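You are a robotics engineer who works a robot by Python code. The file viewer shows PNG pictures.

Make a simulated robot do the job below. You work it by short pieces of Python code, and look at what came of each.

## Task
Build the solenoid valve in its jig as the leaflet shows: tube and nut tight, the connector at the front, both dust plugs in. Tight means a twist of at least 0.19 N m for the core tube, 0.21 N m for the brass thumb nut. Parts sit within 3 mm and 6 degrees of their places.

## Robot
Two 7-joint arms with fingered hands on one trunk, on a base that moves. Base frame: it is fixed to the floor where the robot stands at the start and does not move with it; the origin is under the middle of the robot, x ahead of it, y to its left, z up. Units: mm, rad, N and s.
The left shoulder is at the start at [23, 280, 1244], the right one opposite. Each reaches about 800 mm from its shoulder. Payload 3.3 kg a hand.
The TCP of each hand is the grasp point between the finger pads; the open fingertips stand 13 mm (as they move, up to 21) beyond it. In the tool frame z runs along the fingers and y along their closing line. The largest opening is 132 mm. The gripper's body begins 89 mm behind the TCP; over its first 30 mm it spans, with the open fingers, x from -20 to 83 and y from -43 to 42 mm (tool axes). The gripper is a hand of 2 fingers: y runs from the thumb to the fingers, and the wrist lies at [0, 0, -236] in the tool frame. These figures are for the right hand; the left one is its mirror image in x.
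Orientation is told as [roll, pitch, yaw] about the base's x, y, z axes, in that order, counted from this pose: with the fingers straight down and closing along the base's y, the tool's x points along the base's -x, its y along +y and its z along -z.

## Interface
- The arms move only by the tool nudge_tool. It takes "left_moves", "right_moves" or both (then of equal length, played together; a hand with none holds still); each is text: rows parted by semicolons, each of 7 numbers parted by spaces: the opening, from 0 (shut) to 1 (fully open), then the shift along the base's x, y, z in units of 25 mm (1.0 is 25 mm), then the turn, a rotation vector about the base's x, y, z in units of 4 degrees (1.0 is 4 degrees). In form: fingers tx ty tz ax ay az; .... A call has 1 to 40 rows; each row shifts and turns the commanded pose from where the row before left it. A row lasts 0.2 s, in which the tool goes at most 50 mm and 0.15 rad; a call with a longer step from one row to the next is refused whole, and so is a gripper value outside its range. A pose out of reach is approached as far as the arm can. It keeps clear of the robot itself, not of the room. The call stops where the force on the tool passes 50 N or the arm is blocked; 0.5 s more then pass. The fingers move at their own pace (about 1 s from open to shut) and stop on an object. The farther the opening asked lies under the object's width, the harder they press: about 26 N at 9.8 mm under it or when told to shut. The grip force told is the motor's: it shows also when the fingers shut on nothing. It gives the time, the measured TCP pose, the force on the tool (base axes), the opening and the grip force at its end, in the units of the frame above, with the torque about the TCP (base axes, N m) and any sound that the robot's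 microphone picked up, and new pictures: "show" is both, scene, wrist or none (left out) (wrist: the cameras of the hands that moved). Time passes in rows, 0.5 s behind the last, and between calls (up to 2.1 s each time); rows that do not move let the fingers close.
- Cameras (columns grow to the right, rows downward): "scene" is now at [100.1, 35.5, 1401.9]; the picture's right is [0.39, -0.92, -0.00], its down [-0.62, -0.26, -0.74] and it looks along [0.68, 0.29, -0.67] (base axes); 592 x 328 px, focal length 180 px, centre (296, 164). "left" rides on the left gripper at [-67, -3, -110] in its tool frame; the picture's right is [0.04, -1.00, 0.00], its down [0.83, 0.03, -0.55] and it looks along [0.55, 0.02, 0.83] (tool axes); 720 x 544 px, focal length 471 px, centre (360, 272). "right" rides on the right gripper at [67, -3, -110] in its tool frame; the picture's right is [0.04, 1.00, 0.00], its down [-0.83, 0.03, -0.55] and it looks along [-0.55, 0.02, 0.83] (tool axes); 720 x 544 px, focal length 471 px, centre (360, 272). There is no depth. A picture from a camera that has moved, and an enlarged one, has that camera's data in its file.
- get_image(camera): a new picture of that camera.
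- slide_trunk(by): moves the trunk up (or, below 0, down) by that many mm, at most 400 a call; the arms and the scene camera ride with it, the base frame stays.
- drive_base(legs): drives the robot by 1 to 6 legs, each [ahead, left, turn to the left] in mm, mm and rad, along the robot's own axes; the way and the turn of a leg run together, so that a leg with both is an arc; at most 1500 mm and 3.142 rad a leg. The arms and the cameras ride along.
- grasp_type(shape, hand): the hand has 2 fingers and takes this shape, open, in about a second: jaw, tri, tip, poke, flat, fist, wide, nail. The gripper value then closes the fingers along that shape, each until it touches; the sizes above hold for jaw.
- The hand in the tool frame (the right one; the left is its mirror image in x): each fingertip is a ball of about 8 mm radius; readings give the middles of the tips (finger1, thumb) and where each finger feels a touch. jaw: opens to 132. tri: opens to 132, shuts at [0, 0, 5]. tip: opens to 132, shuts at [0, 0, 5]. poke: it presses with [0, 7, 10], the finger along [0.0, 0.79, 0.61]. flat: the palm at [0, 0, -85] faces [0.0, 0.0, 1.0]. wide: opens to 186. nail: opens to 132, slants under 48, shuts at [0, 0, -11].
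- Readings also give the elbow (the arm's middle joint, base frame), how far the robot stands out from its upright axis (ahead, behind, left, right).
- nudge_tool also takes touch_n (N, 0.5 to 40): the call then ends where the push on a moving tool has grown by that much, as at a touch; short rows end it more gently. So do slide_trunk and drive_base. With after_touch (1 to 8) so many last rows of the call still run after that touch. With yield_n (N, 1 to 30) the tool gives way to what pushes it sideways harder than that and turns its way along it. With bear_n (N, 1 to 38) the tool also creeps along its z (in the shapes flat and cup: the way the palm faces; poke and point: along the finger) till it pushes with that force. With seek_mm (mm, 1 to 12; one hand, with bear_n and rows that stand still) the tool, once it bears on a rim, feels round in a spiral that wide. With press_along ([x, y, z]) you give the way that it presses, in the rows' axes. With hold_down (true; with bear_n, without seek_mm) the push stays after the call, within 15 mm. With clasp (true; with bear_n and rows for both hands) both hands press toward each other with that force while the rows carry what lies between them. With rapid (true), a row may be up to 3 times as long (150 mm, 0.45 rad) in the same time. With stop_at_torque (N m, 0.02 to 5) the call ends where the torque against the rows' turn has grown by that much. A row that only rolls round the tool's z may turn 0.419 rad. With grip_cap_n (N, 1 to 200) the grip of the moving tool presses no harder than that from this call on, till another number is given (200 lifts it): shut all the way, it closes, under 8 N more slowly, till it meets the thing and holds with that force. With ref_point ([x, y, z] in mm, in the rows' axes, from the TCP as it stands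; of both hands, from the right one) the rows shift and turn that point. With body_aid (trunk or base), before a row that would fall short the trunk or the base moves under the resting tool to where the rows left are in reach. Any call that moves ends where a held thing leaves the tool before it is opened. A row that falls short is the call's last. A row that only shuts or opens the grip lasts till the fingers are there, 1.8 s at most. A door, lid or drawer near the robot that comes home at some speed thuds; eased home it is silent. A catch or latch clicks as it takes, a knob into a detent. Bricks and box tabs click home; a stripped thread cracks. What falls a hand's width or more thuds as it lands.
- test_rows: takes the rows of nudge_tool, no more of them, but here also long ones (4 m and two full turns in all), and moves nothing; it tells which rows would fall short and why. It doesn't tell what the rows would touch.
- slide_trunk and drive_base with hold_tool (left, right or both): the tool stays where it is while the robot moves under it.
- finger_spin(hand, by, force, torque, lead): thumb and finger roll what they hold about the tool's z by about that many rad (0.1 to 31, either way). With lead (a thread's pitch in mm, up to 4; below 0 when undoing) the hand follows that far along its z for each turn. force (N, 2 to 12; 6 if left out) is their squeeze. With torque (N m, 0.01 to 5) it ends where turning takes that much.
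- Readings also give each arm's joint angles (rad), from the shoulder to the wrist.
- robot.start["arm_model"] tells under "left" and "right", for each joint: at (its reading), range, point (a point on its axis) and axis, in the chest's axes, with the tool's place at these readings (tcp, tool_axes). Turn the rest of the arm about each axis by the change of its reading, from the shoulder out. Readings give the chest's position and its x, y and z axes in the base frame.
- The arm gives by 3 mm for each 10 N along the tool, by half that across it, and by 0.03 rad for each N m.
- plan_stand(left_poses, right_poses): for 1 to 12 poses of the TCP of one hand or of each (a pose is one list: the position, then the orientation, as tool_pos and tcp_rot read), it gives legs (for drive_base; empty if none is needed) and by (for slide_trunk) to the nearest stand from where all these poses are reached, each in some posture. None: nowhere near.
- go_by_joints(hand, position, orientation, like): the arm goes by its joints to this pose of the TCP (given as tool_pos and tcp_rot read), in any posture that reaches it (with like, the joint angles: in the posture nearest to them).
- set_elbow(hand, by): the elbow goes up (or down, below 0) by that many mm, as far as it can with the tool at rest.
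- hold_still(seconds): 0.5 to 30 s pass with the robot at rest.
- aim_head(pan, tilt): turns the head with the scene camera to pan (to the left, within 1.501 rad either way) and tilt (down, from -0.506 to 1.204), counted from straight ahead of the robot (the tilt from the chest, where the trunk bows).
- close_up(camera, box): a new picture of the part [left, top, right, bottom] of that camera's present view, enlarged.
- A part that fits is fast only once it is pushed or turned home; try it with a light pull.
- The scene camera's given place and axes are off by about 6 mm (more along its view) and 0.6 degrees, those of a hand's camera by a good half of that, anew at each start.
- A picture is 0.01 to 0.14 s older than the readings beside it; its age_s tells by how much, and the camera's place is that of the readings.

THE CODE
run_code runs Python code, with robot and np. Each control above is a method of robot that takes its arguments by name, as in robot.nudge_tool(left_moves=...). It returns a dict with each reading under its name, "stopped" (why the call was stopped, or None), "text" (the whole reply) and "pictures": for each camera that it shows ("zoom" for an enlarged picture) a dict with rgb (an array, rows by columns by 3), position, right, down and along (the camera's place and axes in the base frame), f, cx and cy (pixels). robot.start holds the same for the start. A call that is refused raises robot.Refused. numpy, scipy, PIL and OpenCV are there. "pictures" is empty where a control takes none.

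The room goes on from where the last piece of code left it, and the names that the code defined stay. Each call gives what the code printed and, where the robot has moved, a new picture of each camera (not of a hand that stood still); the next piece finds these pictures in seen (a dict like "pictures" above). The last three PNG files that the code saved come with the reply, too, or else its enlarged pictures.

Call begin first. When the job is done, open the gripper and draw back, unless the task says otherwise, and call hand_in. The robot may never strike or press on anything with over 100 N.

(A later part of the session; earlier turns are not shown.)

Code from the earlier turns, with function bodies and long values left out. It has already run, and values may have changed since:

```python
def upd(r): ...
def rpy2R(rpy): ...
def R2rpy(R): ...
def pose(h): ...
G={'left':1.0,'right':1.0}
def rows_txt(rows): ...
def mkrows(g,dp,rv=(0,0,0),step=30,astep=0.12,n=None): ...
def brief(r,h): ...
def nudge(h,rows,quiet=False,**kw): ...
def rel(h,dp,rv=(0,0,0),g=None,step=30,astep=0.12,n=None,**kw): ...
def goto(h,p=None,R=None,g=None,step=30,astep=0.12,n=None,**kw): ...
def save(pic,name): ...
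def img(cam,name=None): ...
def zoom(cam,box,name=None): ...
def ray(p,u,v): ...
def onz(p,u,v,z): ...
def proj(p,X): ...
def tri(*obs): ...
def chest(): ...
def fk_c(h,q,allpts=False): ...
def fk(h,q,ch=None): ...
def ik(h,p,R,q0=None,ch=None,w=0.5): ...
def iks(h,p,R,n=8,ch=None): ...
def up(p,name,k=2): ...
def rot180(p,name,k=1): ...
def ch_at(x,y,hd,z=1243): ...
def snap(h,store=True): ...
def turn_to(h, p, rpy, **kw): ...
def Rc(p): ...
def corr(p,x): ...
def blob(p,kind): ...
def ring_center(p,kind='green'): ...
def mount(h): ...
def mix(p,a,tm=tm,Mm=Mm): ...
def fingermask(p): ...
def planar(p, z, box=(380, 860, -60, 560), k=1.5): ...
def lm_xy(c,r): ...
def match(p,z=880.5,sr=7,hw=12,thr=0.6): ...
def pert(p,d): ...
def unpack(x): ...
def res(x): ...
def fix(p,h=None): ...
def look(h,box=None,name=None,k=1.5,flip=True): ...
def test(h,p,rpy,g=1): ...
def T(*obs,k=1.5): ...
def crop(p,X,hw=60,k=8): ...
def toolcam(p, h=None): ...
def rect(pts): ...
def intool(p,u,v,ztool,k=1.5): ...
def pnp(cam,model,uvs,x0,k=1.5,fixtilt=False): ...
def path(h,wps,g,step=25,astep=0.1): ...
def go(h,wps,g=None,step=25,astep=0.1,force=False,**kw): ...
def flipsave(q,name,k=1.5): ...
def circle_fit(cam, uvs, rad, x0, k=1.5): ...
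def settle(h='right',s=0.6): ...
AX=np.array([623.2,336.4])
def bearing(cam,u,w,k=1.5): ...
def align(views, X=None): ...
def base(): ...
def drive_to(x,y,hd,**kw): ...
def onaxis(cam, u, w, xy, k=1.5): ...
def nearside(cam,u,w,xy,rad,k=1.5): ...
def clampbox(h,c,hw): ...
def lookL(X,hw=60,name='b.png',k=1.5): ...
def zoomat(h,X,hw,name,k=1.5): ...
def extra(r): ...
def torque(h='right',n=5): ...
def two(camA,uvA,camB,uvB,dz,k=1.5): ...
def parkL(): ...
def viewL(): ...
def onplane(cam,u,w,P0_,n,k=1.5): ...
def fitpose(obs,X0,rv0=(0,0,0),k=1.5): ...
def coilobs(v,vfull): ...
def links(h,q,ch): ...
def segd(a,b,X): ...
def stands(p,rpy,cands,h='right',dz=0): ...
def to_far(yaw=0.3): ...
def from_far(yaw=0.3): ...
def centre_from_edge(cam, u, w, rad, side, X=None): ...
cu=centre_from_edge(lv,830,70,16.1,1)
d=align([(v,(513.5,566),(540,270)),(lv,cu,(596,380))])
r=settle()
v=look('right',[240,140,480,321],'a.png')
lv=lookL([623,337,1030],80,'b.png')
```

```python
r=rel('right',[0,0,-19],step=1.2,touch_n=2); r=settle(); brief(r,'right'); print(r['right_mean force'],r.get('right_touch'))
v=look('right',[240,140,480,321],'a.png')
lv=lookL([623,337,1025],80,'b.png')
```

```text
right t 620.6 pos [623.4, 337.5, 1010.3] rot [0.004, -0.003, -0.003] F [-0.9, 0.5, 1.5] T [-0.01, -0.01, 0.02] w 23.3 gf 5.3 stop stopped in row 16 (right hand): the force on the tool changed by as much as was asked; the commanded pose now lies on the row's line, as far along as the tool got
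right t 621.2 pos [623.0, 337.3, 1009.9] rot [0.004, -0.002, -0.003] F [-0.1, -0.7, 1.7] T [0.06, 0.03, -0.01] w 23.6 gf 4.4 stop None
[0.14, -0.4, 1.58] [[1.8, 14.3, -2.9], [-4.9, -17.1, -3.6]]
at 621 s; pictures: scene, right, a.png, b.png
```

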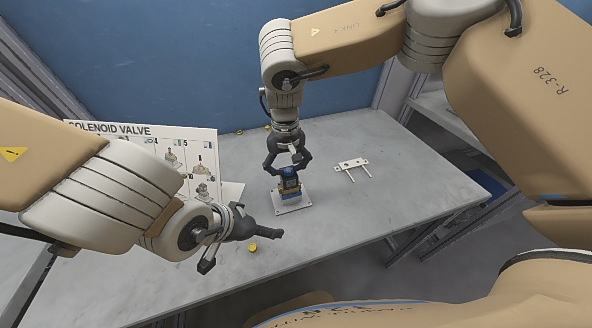

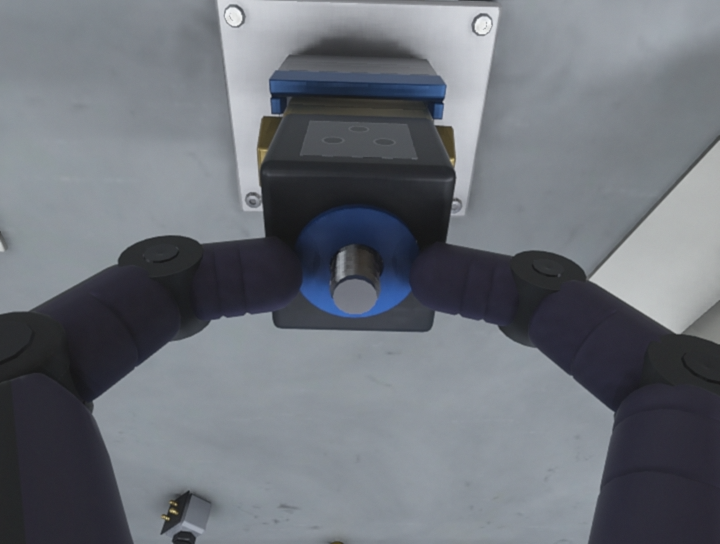

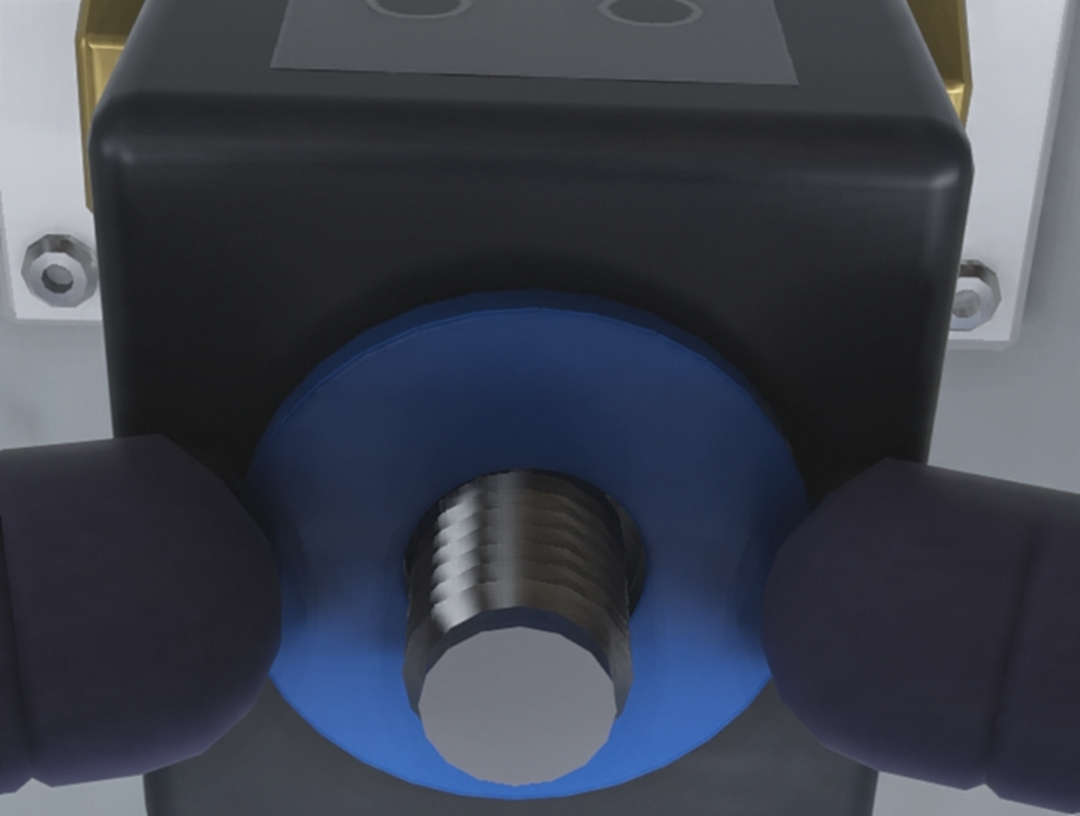

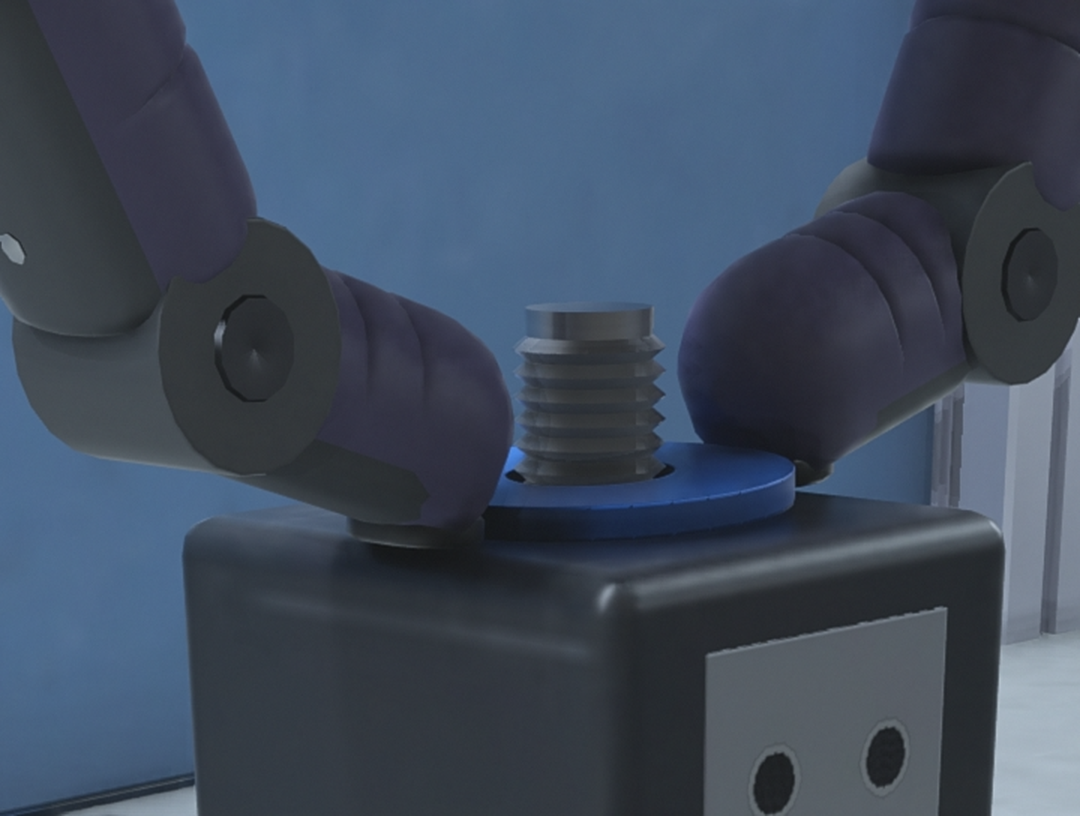

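```python
r=rel('right',[0,0,1.0])
r=nudge('right',[[36/132,0,0,0,0,0,0]]*3)
r=rel('right',[0,0,45],step=8); settle()
lv=lookL([623,337,1025],80,'b.png')
r=parkL()
r=go('right',[([600,180,1055],[0,0,0]),([535,-10,1045],[0,0,0])],g=0.35)
r=upd(robot.grasp_type(shape='tip',hand='right')); G['right']=1
r=nudge('right',[[0.5,0,0,0,0,0,0]]*2)
r=to_far(0.0)
r=upd(robot.aim_head(pan=-0.8,tilt=0.7))
stands([1047,463,895],[0,-0.35,0],[tuple(base())]); stands([1047,463,895],[0,-0.45,0],[tuple(base())])
```

```text
right t 622.2 pos [622.8, 338.2, 1011.2] rot [0.0, -0.001, -0.005] F [0.5, -0.4, 2.2] T [0.03, -0.01, 0.0] w 23.6 gf 5.4 stop None
right t 623.9 pos [622.8, 338.3, 1010.9] rot [0.0, -0.001, -0.005] F [-0.5, 0.8, -0.8] T [-0.02, 0.02, -0.03] w 34.1 gf 0.1 stop None
right t 625.4 pos [621.9, 338.0, 1055.3] rot [0.0, -0.001, -0.005] F [-0.4, 0.6, 0.0] T [-0.02, 0.03, -0.01] w 34.1 gf 0.0 stop None
left t 629.4 pos [498.5, 700.7, 1160.2] rot [0.003, 0.003, 3.1] F [0.7, 0.3, -0.8] T [0.02, 0.03, 0.01] w 104.8 gf 0.2 stop None
right t 633.8 pos [535.4, -11.7, 1046.4] rot [0.0, -0.001, 0.006] F [0.8, -0.1, 0.1] T [0.0, 0.03, -0.02] w 47.6 gf 0.1 stop None
right t 636.6 pos [535.4, -11.7, 1046.5] rot [0.0, -0.001, 0.006] F [0.8, 0.2, 0.3] T [0.02, 0.02, 0.04] w 66.0 gf 0.0 stop None
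base [203.0, 431.9, 0.609] None L [295.6, 822.5, 1160.0] R [729.2, 259.9, 1047.1] [0.001, -0.001, 0.612]
base [283.1, 439.8, 0.603] None L [379.7, 830.1, 1159.9] R [813.1, 267.6, 1048.4] [0.002, -0.002, 0.613]
right t 643.9 pos [881.9, 390.0, 996.1] rot [-0.003, -0.002, 0.0] F [-0.3, 0.3, -0.4] T [-0.02, 0.01, -0.02] w 65.9 gf 0.0 stop None
[286.9   441.4     0.918] None
right t 647.0 pos [881.6, 390.9, 998.1] rot [0.0, 0.006, 0.002] F [0.1, -0.3, 0.3] T [0.0, 0.0, -0.01] w 65.9 gf 0.0 stop None
[1047, 463, 895] [0, -0.35, 0]
   (np.float64(286.9), np.float64(441.4), np.float64(0.918)) [ 1.53   0.925 -1.774  0.966 -1.151 -0.179  0.968] 0.0 0.32 leaflet [198, 211, 255] elbow [ 816.  315. 1226.]
[1047, 463, 895] [0, -0.45, 0]
   (np.float64(286.9), np.float64(441.4), np.float64(0.918)) [ 1.603  0.971 -1.946  1.171 -1.052 -0.263  1.129] 0.0 0.41 leaflet [209, 210, 236] elbow [ 818.  301. 1236.]
at 648 s; pictures: scene, right, left, b.png
```

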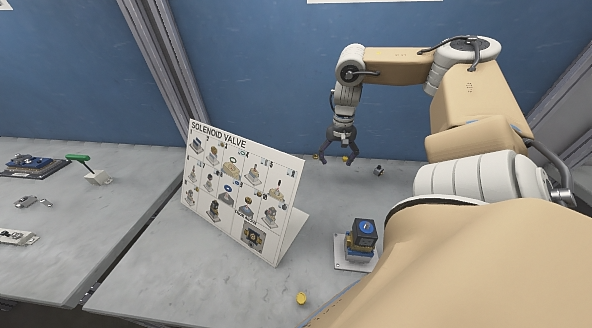

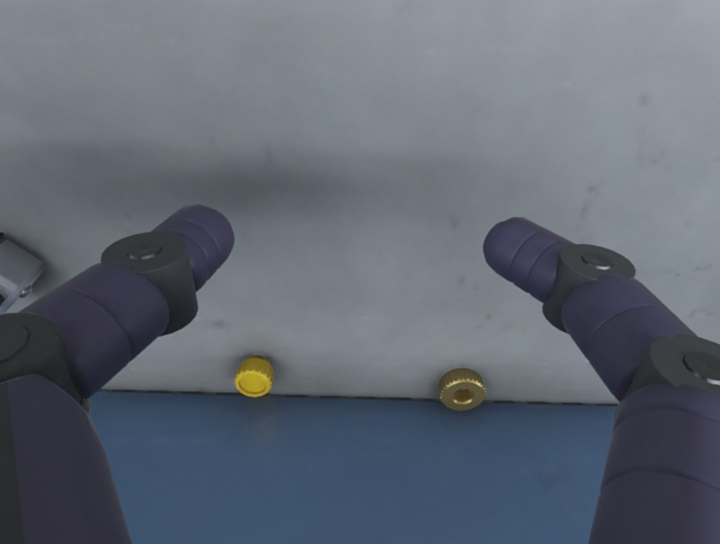

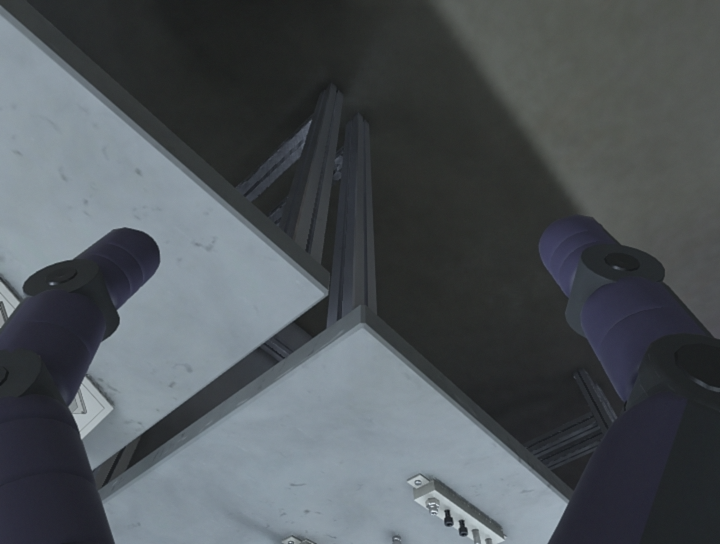

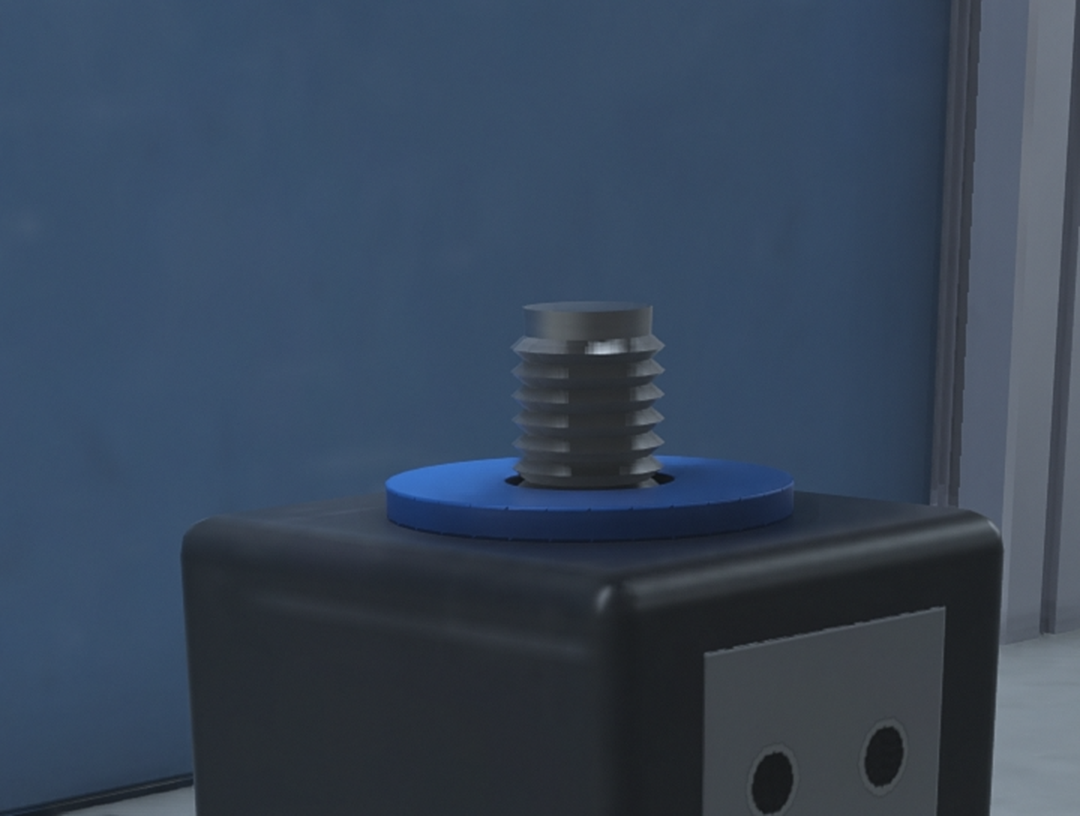

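```python
print(pose('right'), base())
```

```text
(array([881.6, 390.8, 998. ]), array([[-1.   , -0.002, -0.006],
       [-0.002,  1.   , -0.002],
       [ 0.006, -0.002, -1.   ]])) [286.9   441.4     0.918]
at 648 s; pictures: none, as the robot has not moved
```

```python
NUT=np.array([1046.7,463,887.])
r=go('right',[([960,440,990],[0,-0.2,0]),([1020,463,960],[0,-0.35,0])],g=0.5,step=18)
settle()
v=look('right',name='a.png')
print(proj(v,NUT)*1.5)
v2=zoomat('right',NUT,70,'b.png')
```

```text
right t 651.5 pos [1021.4, 463.4, 958.9] rot [0.005, -0.351, -0.001] F [0.1, 0.1, -0.1] T [0.02, -0.02, 0.0] w 65.9 gf 0.0 stop None
[540.19  230.832]
at 652 s; pictures: scene, right, a.png, b.png
```

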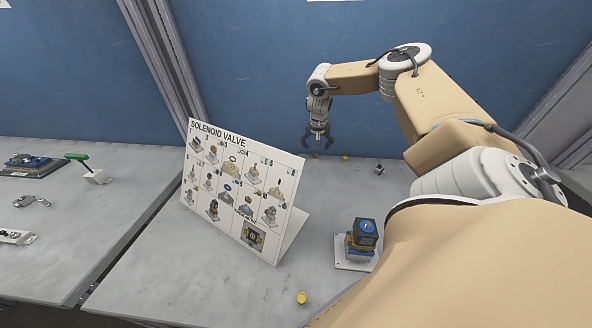

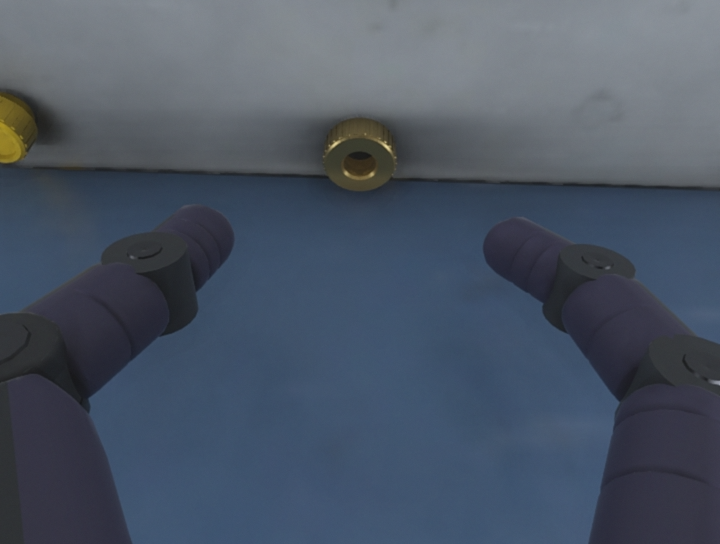

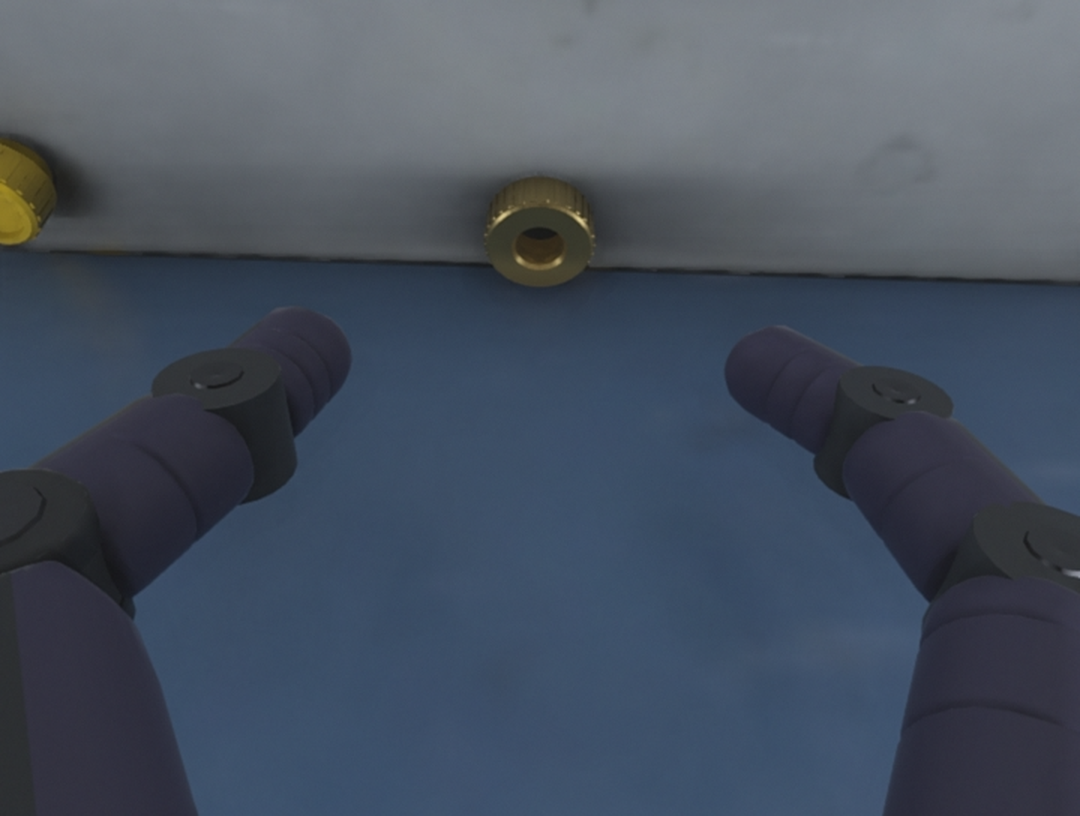

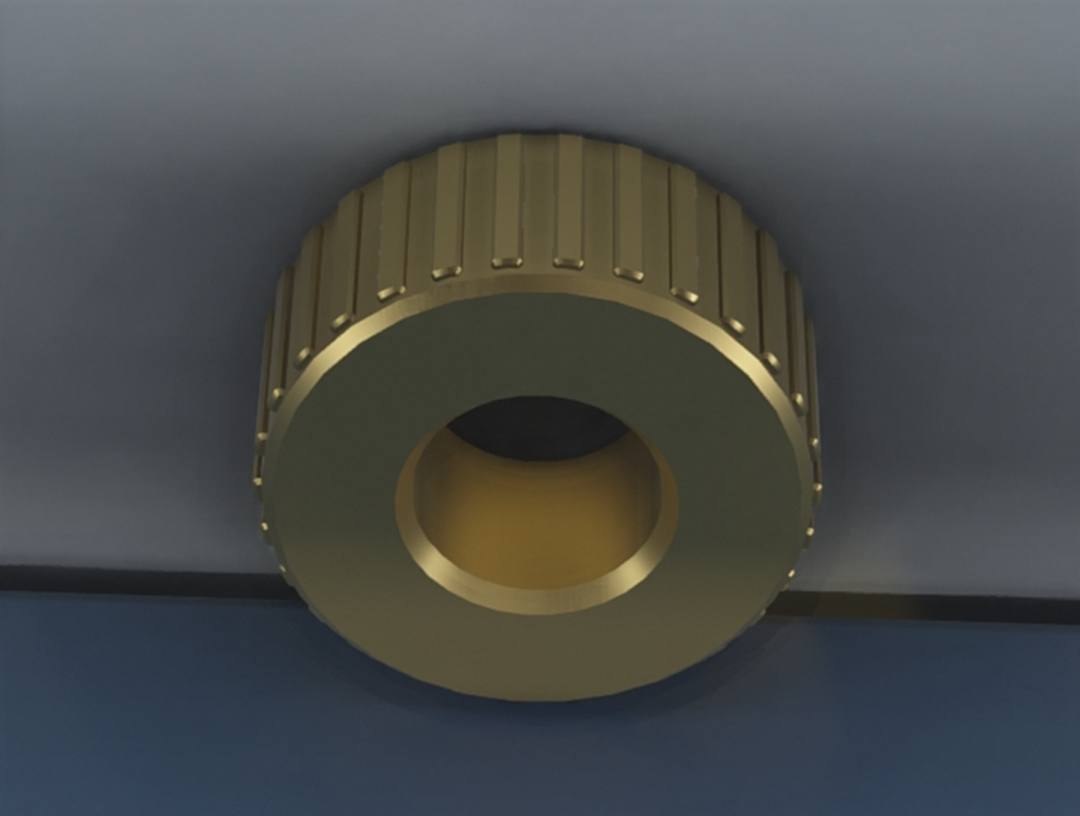

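```python
for z in [892,893,894,895,896]:
    pts=[onz(v2,u/1.5,w/1.5,z) for u,w in [(396,497),(679,502),(540,396),(540,614)]]
    c=np.mean(pts,0); 
    near=onz(v2,540/1.5,275/1.5,z-1); bot=onz(v2,540/1.5,135/1.5,880.5)
    print(z,c.round(1),'hole dia',np.linalg.norm(pts[0]-pts[1]).round(1),np.linalg.norm(pts[2]-pts[3]).round(1),'near',near.round(1),'bot',bot.round(1),'out',np.linalg.norm(onz(v2,255/1.5,480/1.5,z-1)-onz(v2,822/1.5,488/1.5,z-1)).round(1))
print(onz(v2,100/1.5,570/1.5,880),onz(v2,1000/1.5,596/1.5,880))
```

```text
892 [1048.3  463.   892. ] hole dia 14.5 14.5 near [1034.8  462.5  891. ] bot [1034.4  462.4  880.5] out 29.2
893 [1047.5  463.   893. ] hole dia 14.4 14.4 near [1034.1  462.5  892. ] bot [1034.4  462.4  880.5] out 29.0
894 [1046.6  463.   894. ] hole dia 14.3 14.3 near [1033.3  462.5  893. ] bot [1034.4  462.4  880.5] out 28.8
895 [1045.7  463.   895. ] hole dia 14.2 14.2 near [1032.5  462.5  894. ] bot [1034.4  462.4  880.5] out 28.6
896 [1044.9  462.9  896. ] hole dia 14.1 14.1 near [1031.8  462.5  895. ] bot [1034.4  462.4  880.5] out 28.4
[1064.87   438.538  880.   ] [1064.174  489.823  880.   ]
at 652 s; pictures: none, as the robot has not moved
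```

```python
r=go('right',[([1038,463.3,917],[0,-0.35,0])],g=0.36,step=12)
settle()
v=look('right',name='a.png')
v2=zoomat('right',[1047.8,463,890],130,'b.png')
print(pose('right')[0], proj(v2,[1047.8,463,892.6])*1.5)
```

```text
right t 653.4 pos [1036.6, 463.2, 917.6] rot [-0.007, -0.349, 0.001] F [-0.2, 0.0, -0.6] T [0.01, -0.03, 0.01] w 47.7 gf 0.0 stop None
[1036.6  463.1  917.7] [541.726 434.893]
at 654 s; pictures: scene, right, a.png, b.png
```

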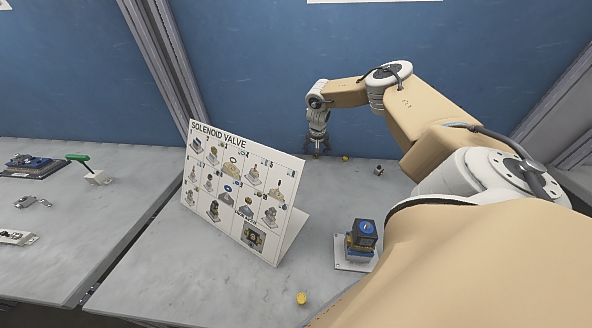

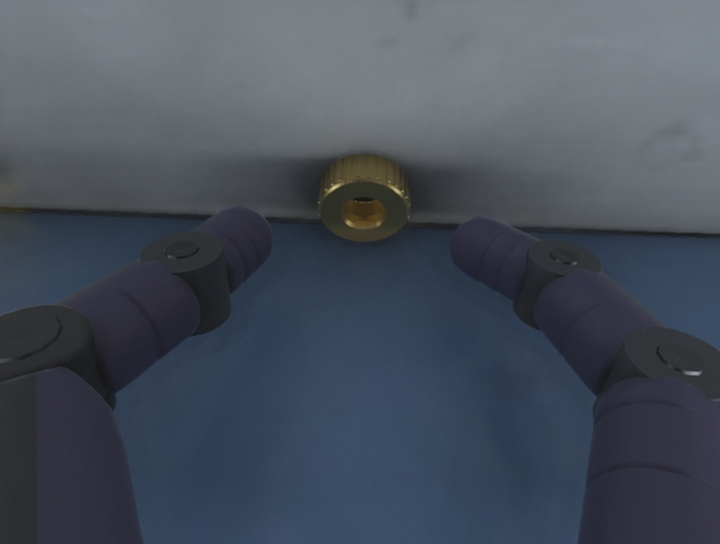

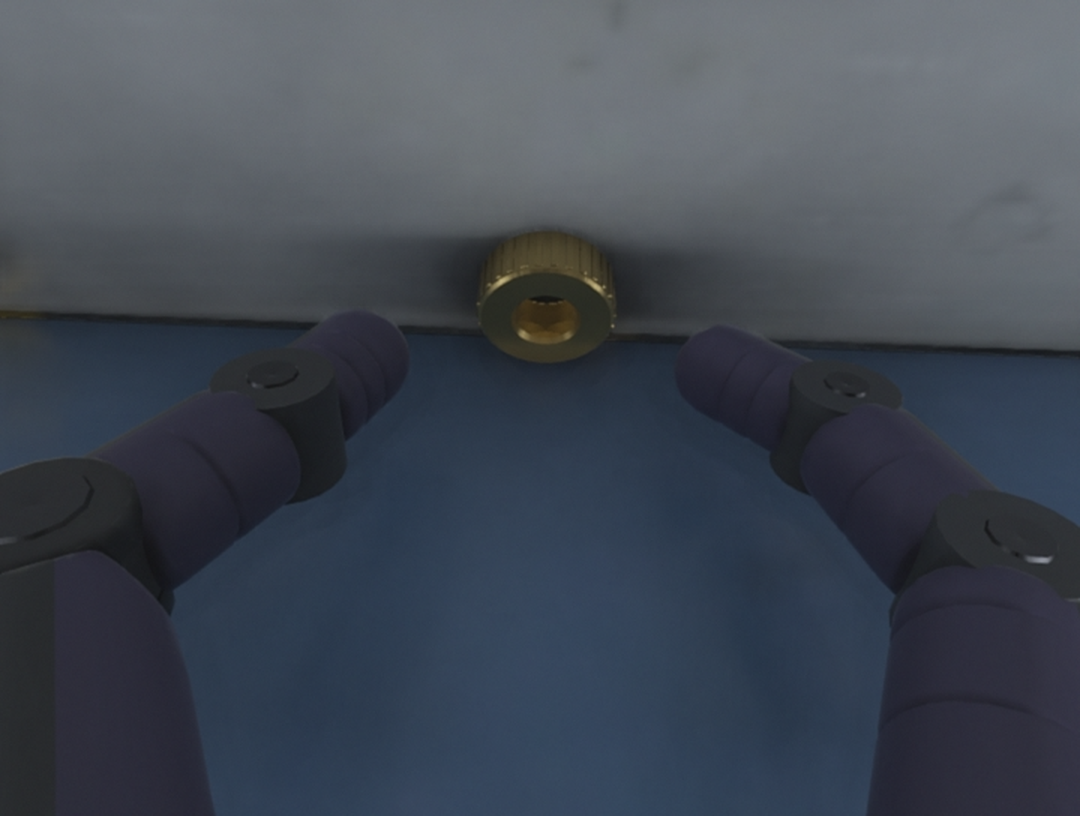

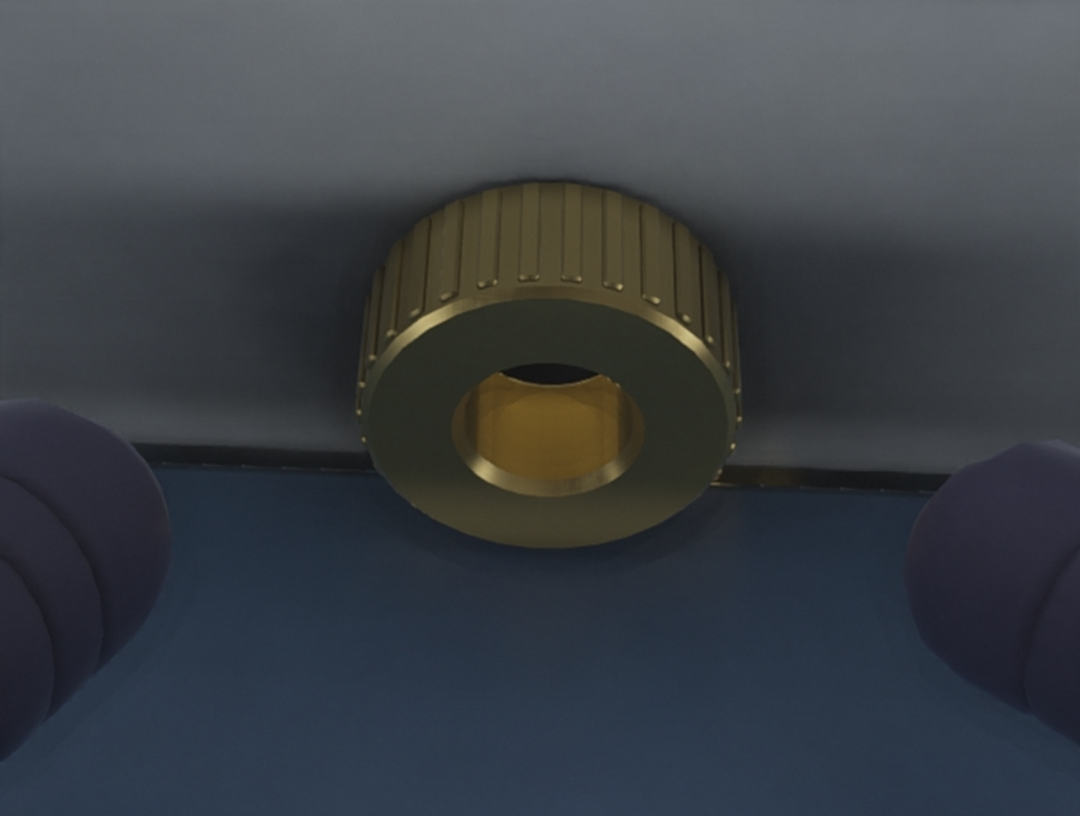

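```python
c=onz(v2,548/1.5,429/1.5,892.6); print(c)
r=go('right',[([c[0]-1.7,c[1]+0.5,895.3],[0,-0.35,0])],step=5,touch_n=3)
settle()
v2=zoomat('right',[1047.8,463,890],130,'b.png')
P,R=pose('right'); print(P, P+R@[0,-0.6,5], proj(v2,P+R@[0,-0.6,5])*1.5,proj(v2,[c[0],c[1],892.6])*1.5)
```

```text
[1047.129  463.445  892.6  ]
right t 655.3 pos [1044.4, 463.2, 895.7] rot [0.002, -0.353, -0.003] F [-0.3, 0.0, 0.1] T [-0.01, 0.0, -0.06] w 48.0 gf 0.1 stop None
[1044.5  463.1  895.9] [1046.237  462.507  891.211] [535.174 408.516] [548.672 434.16 ]
at 656 s; pictures: scene, right, b.png
```

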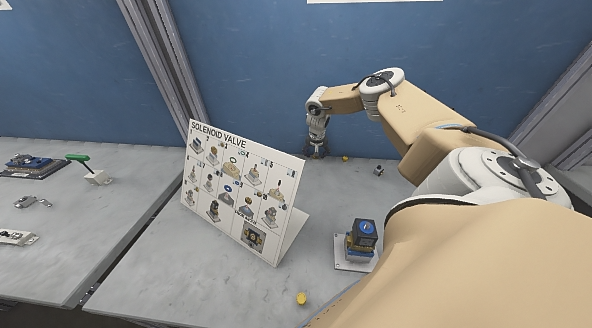

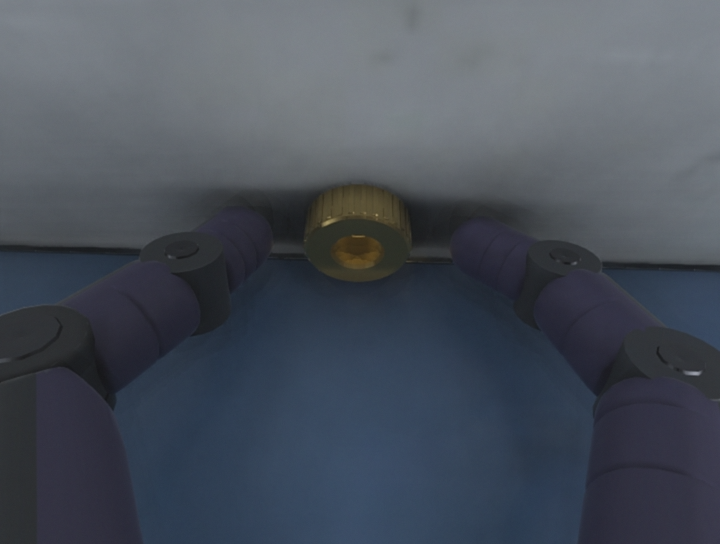

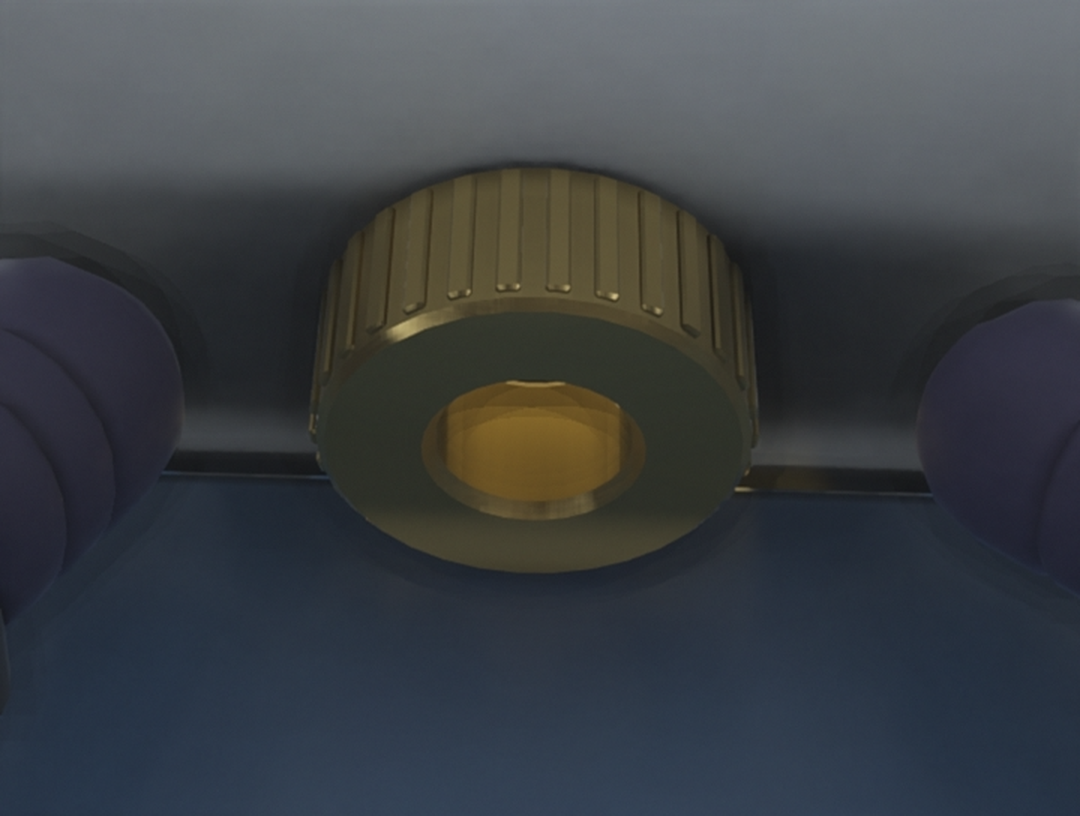

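```python
c=onz(v2,534/1.5,449/1.5,892.6); print(c)
P,R=pose('right'); m=P+R@[0,-0.0,5]
r=rel('right',[c[0]-m[0],c[1]-m[1],-1.6],n=3,touch_n=3)
settle()
r=nudge('right',[[0,0,0,0,0,0,0]],grip_cap_n=8); extra(r)
settle()
v2=zoomat('right',[1047.8,463,890],130,'a.png')
r=rel('right',[-3,0,12],n=4)
settle()
v3=zoomat('right',pose('right')[0]+[2,0,-5],130,'b.png')
```

```text
[1048.738  462.542  892.6  ]
right t 657.0 pos [1047.1, 464.6, 895.5] rot [0.002, -0.355, -0.002] F [-0.2, 0.1, 1.8] T [0.01, 0.01, -0.01] w 46.4 gf 0.0 stop None
right t 658.3 pos [1047.3, 463.8, 895.8] rot [0.0, -0.355, -0.002] F [-0.4, -1.2, 3.3] T [-0.08, 0.0, -0.01] w 33.9 gf 0.0 stop None
["right joints allow a turn about the tool's z of: [2.094, -4.189]"]
right t 660.2 pos [1044.2, 464.1, 906.7] rot [0.003, -0.354, -0.003] F [-0.1, 0.5, 0.2] T [0.0, -0.03, 0.0] w 25.1 gf 4.0 stop None
at 661 s; pictures: scene, right, a.png, b.png
```

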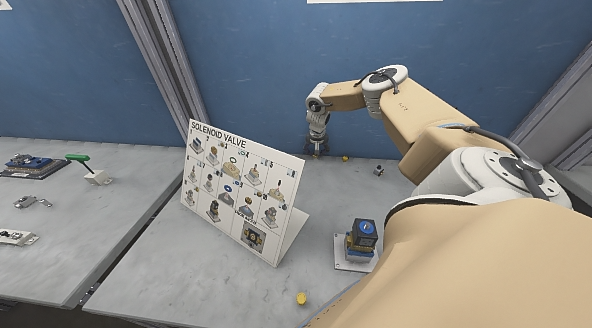

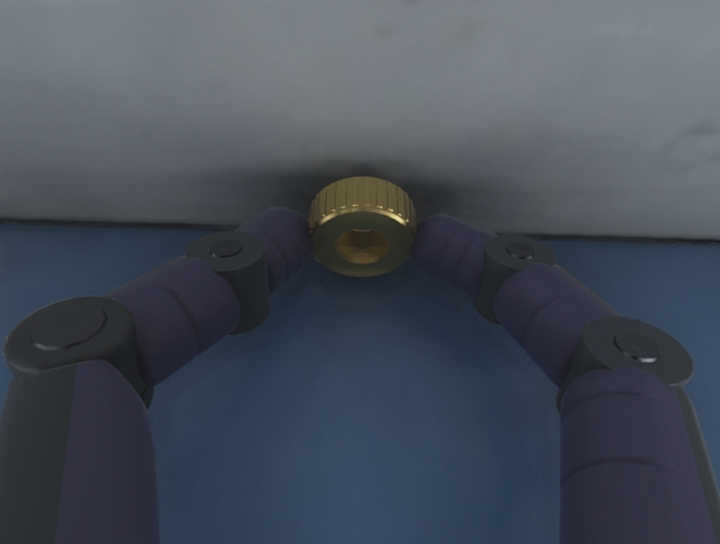

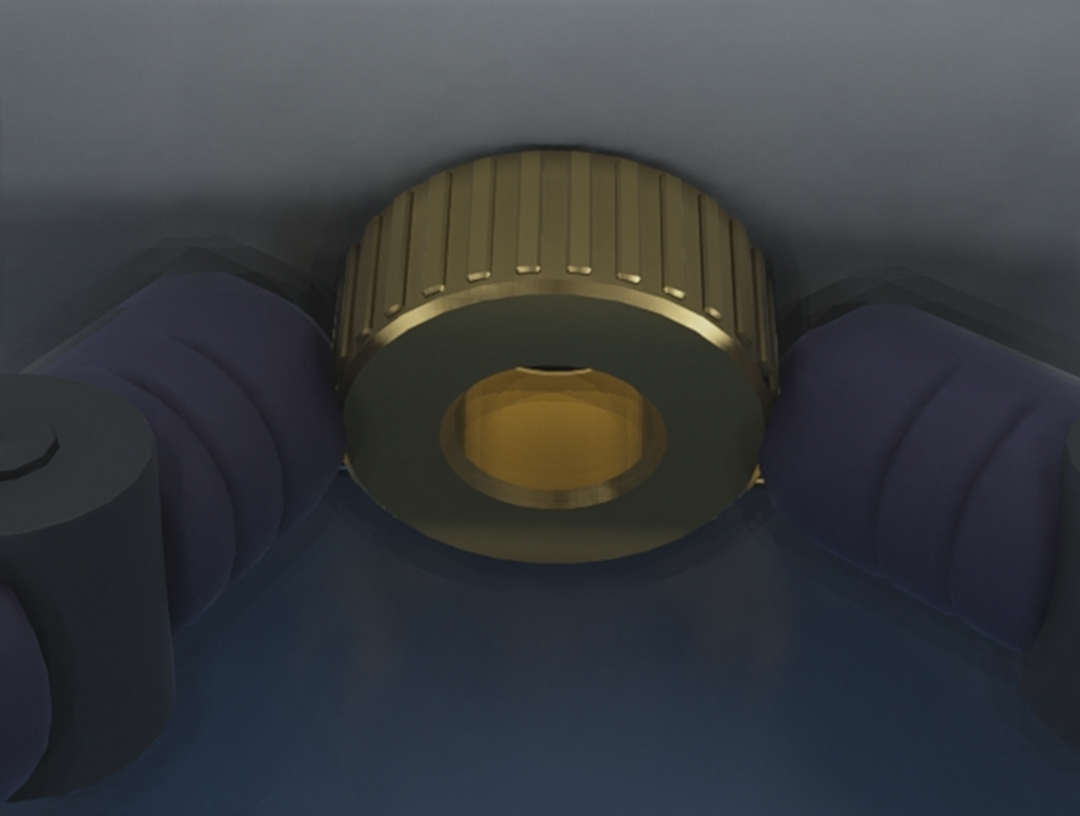

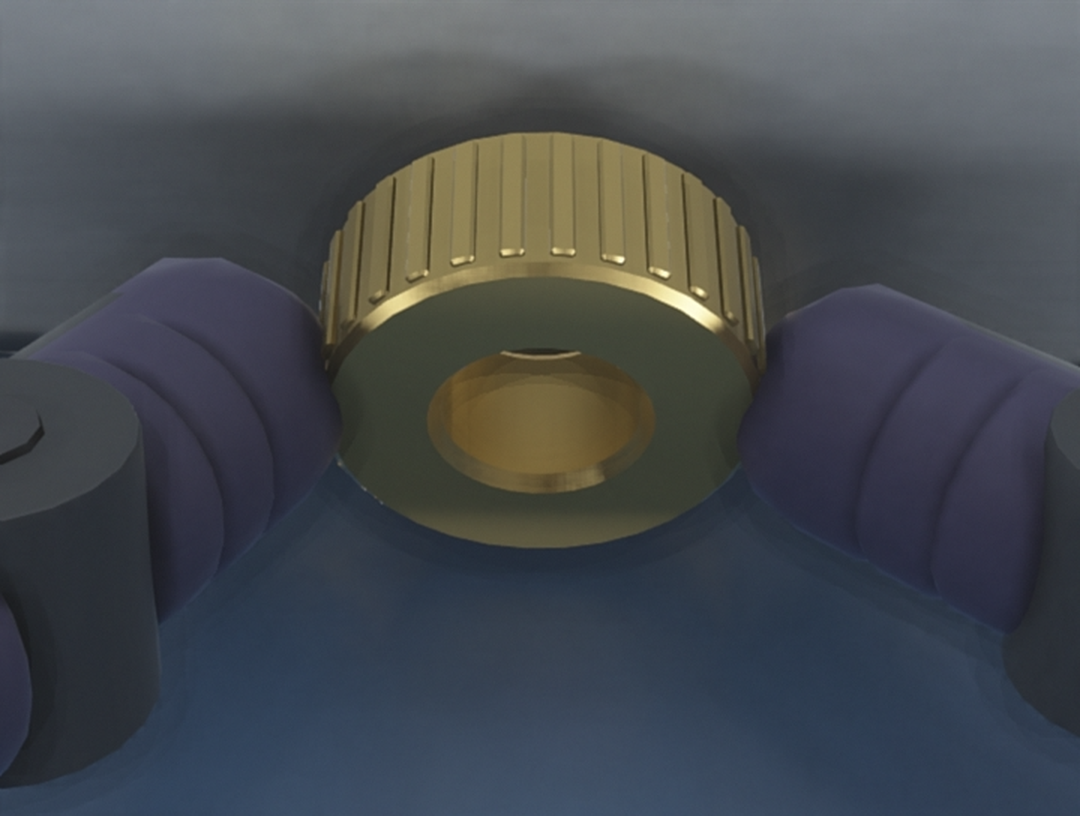

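```python
r=go('right',[([1000,450,908],[0,-0.354,0]),([925,420,906],[0,-0.354,0])],step=10)
settle()
v3=zoomat('right',pose('right')[0]+[2,0,-5],130,'a.png')
r=rel('right',[0,0,-13],n=8,touch_n=1.5)
settle()
v4=zoomat('right',pose('right')[0]+[2,0,-5],130,'b.png')
```

```text
right t 664.0 pos [925.0, 420.8, 907.2] rot [0.005, -0.349, 0.007] F [0.2, 0.0, 0.0] T [0.04, 0.0, 0.02] w 25.1 gf 3.7 stop None
right t 666.8 pos [926.2, 420.0, 896.2] rot [0.004, -0.348, 0.006] F [0.3, 0.4, 0.1] T [0.01, 0.02, -0.04] w 25.1 gf 3.4 stop stopped in row 8 (right hand): the force on the tool changed by as much as was asked; the commanded pose now lies on the row's line, as far along as the tool got
at 667 s; pictures: scene, right, a.png, b.png
```

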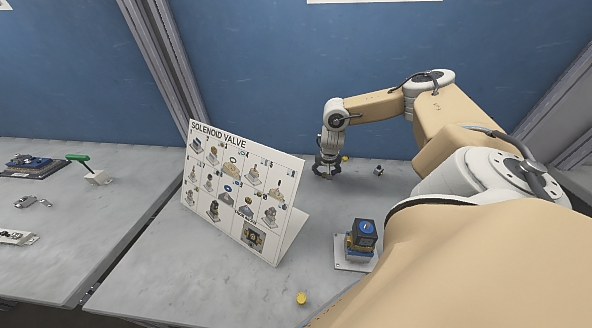

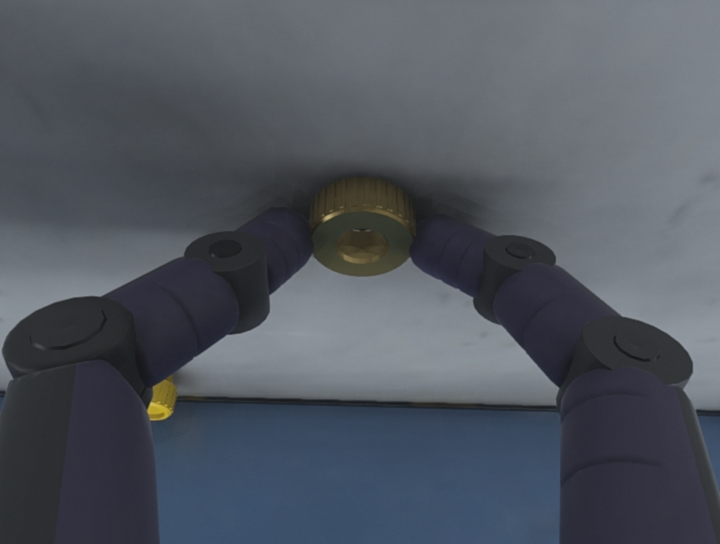

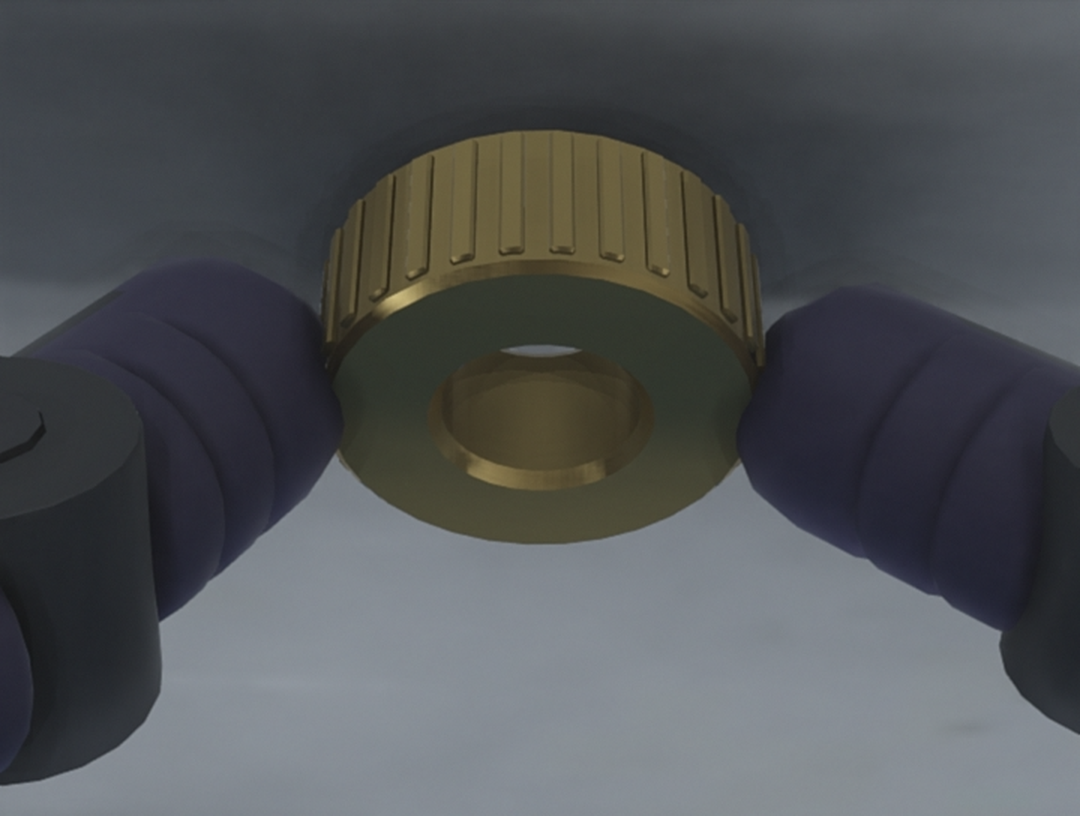

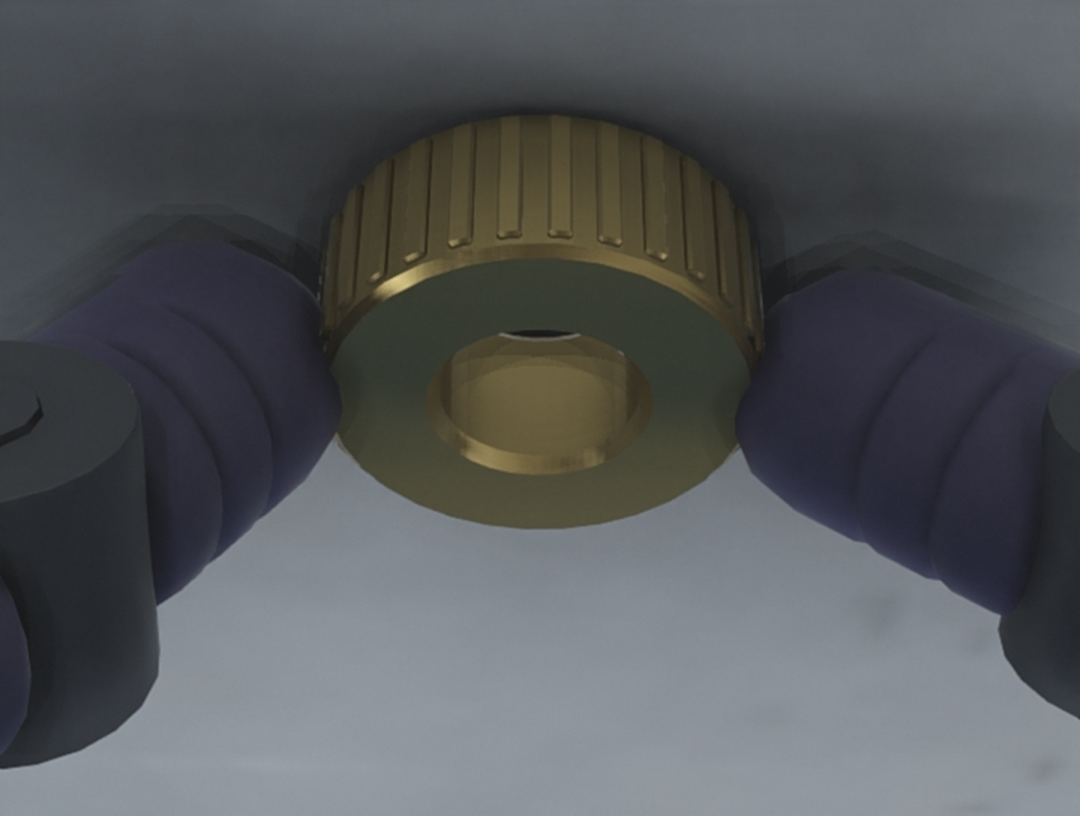

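```python
r=nudge('right',[[0.33,0,0,0,0,0,0]])
r=rel('right',[0,0,35],step=12)
r=go('right',[([925,420,935],[0,0,0.3])],step=12,astep=0.08)
r=upd(robot.grasp_type(shape='nail',hand='right')); G['right']=1
r=nudge('right',[[0.31,0,0,0,0,0,0]]); settle()
r=go('right',[([927,420,912],[0,0,0.3])],step=8); settle()
v2=zoomat('right',[928,420,890],110,'b.png')
print(pose('right')[0])
```

```text
right t 668.7 pos [926.2, 419.8, 896.3] rot [0.004, -0.348, 0.006] F [0.0, -0.3, 0.4] T [0.01, 0.01, -0.03] w 42.6 gf 0.1 stop None
right t 669.8 pos [925.0, 420.4, 931.0] rot [0.006, -0.348, 0.005] F [-0.2, -0.5, -0.2] T [0.03, -0.04, 0.0] w 42.5 gf 0.0 stop None
right t 671.6 pos [924.8, 419.4, 934.1] rot [-0.003, -0.004, 0.296] F [-0.7, -0.8, -0.3] T [-0.01, 0.02, -0.01] w 42.5 gf 0.1 stop None
right t 675.3 pos [924.9, 419.5, 934.0] rot [-0.004, -0.004, 0.295] F [0.9, -0.1, 0.3] T [0.0, -0.02, -0.03] w 40.8 gf 0.0 stop None
right t 676.9 pos [927.3, 420.7, 912.4] rot [-0.004, 0.001, 0.305] F [-0.2, 0.4, -0.7] T [-0.01, 0.03, 0.01] w 41.1 gf 0.2 stop None
[927.3 420.9 912.7]
at 677 s; pictures: scene, right, b.png
```

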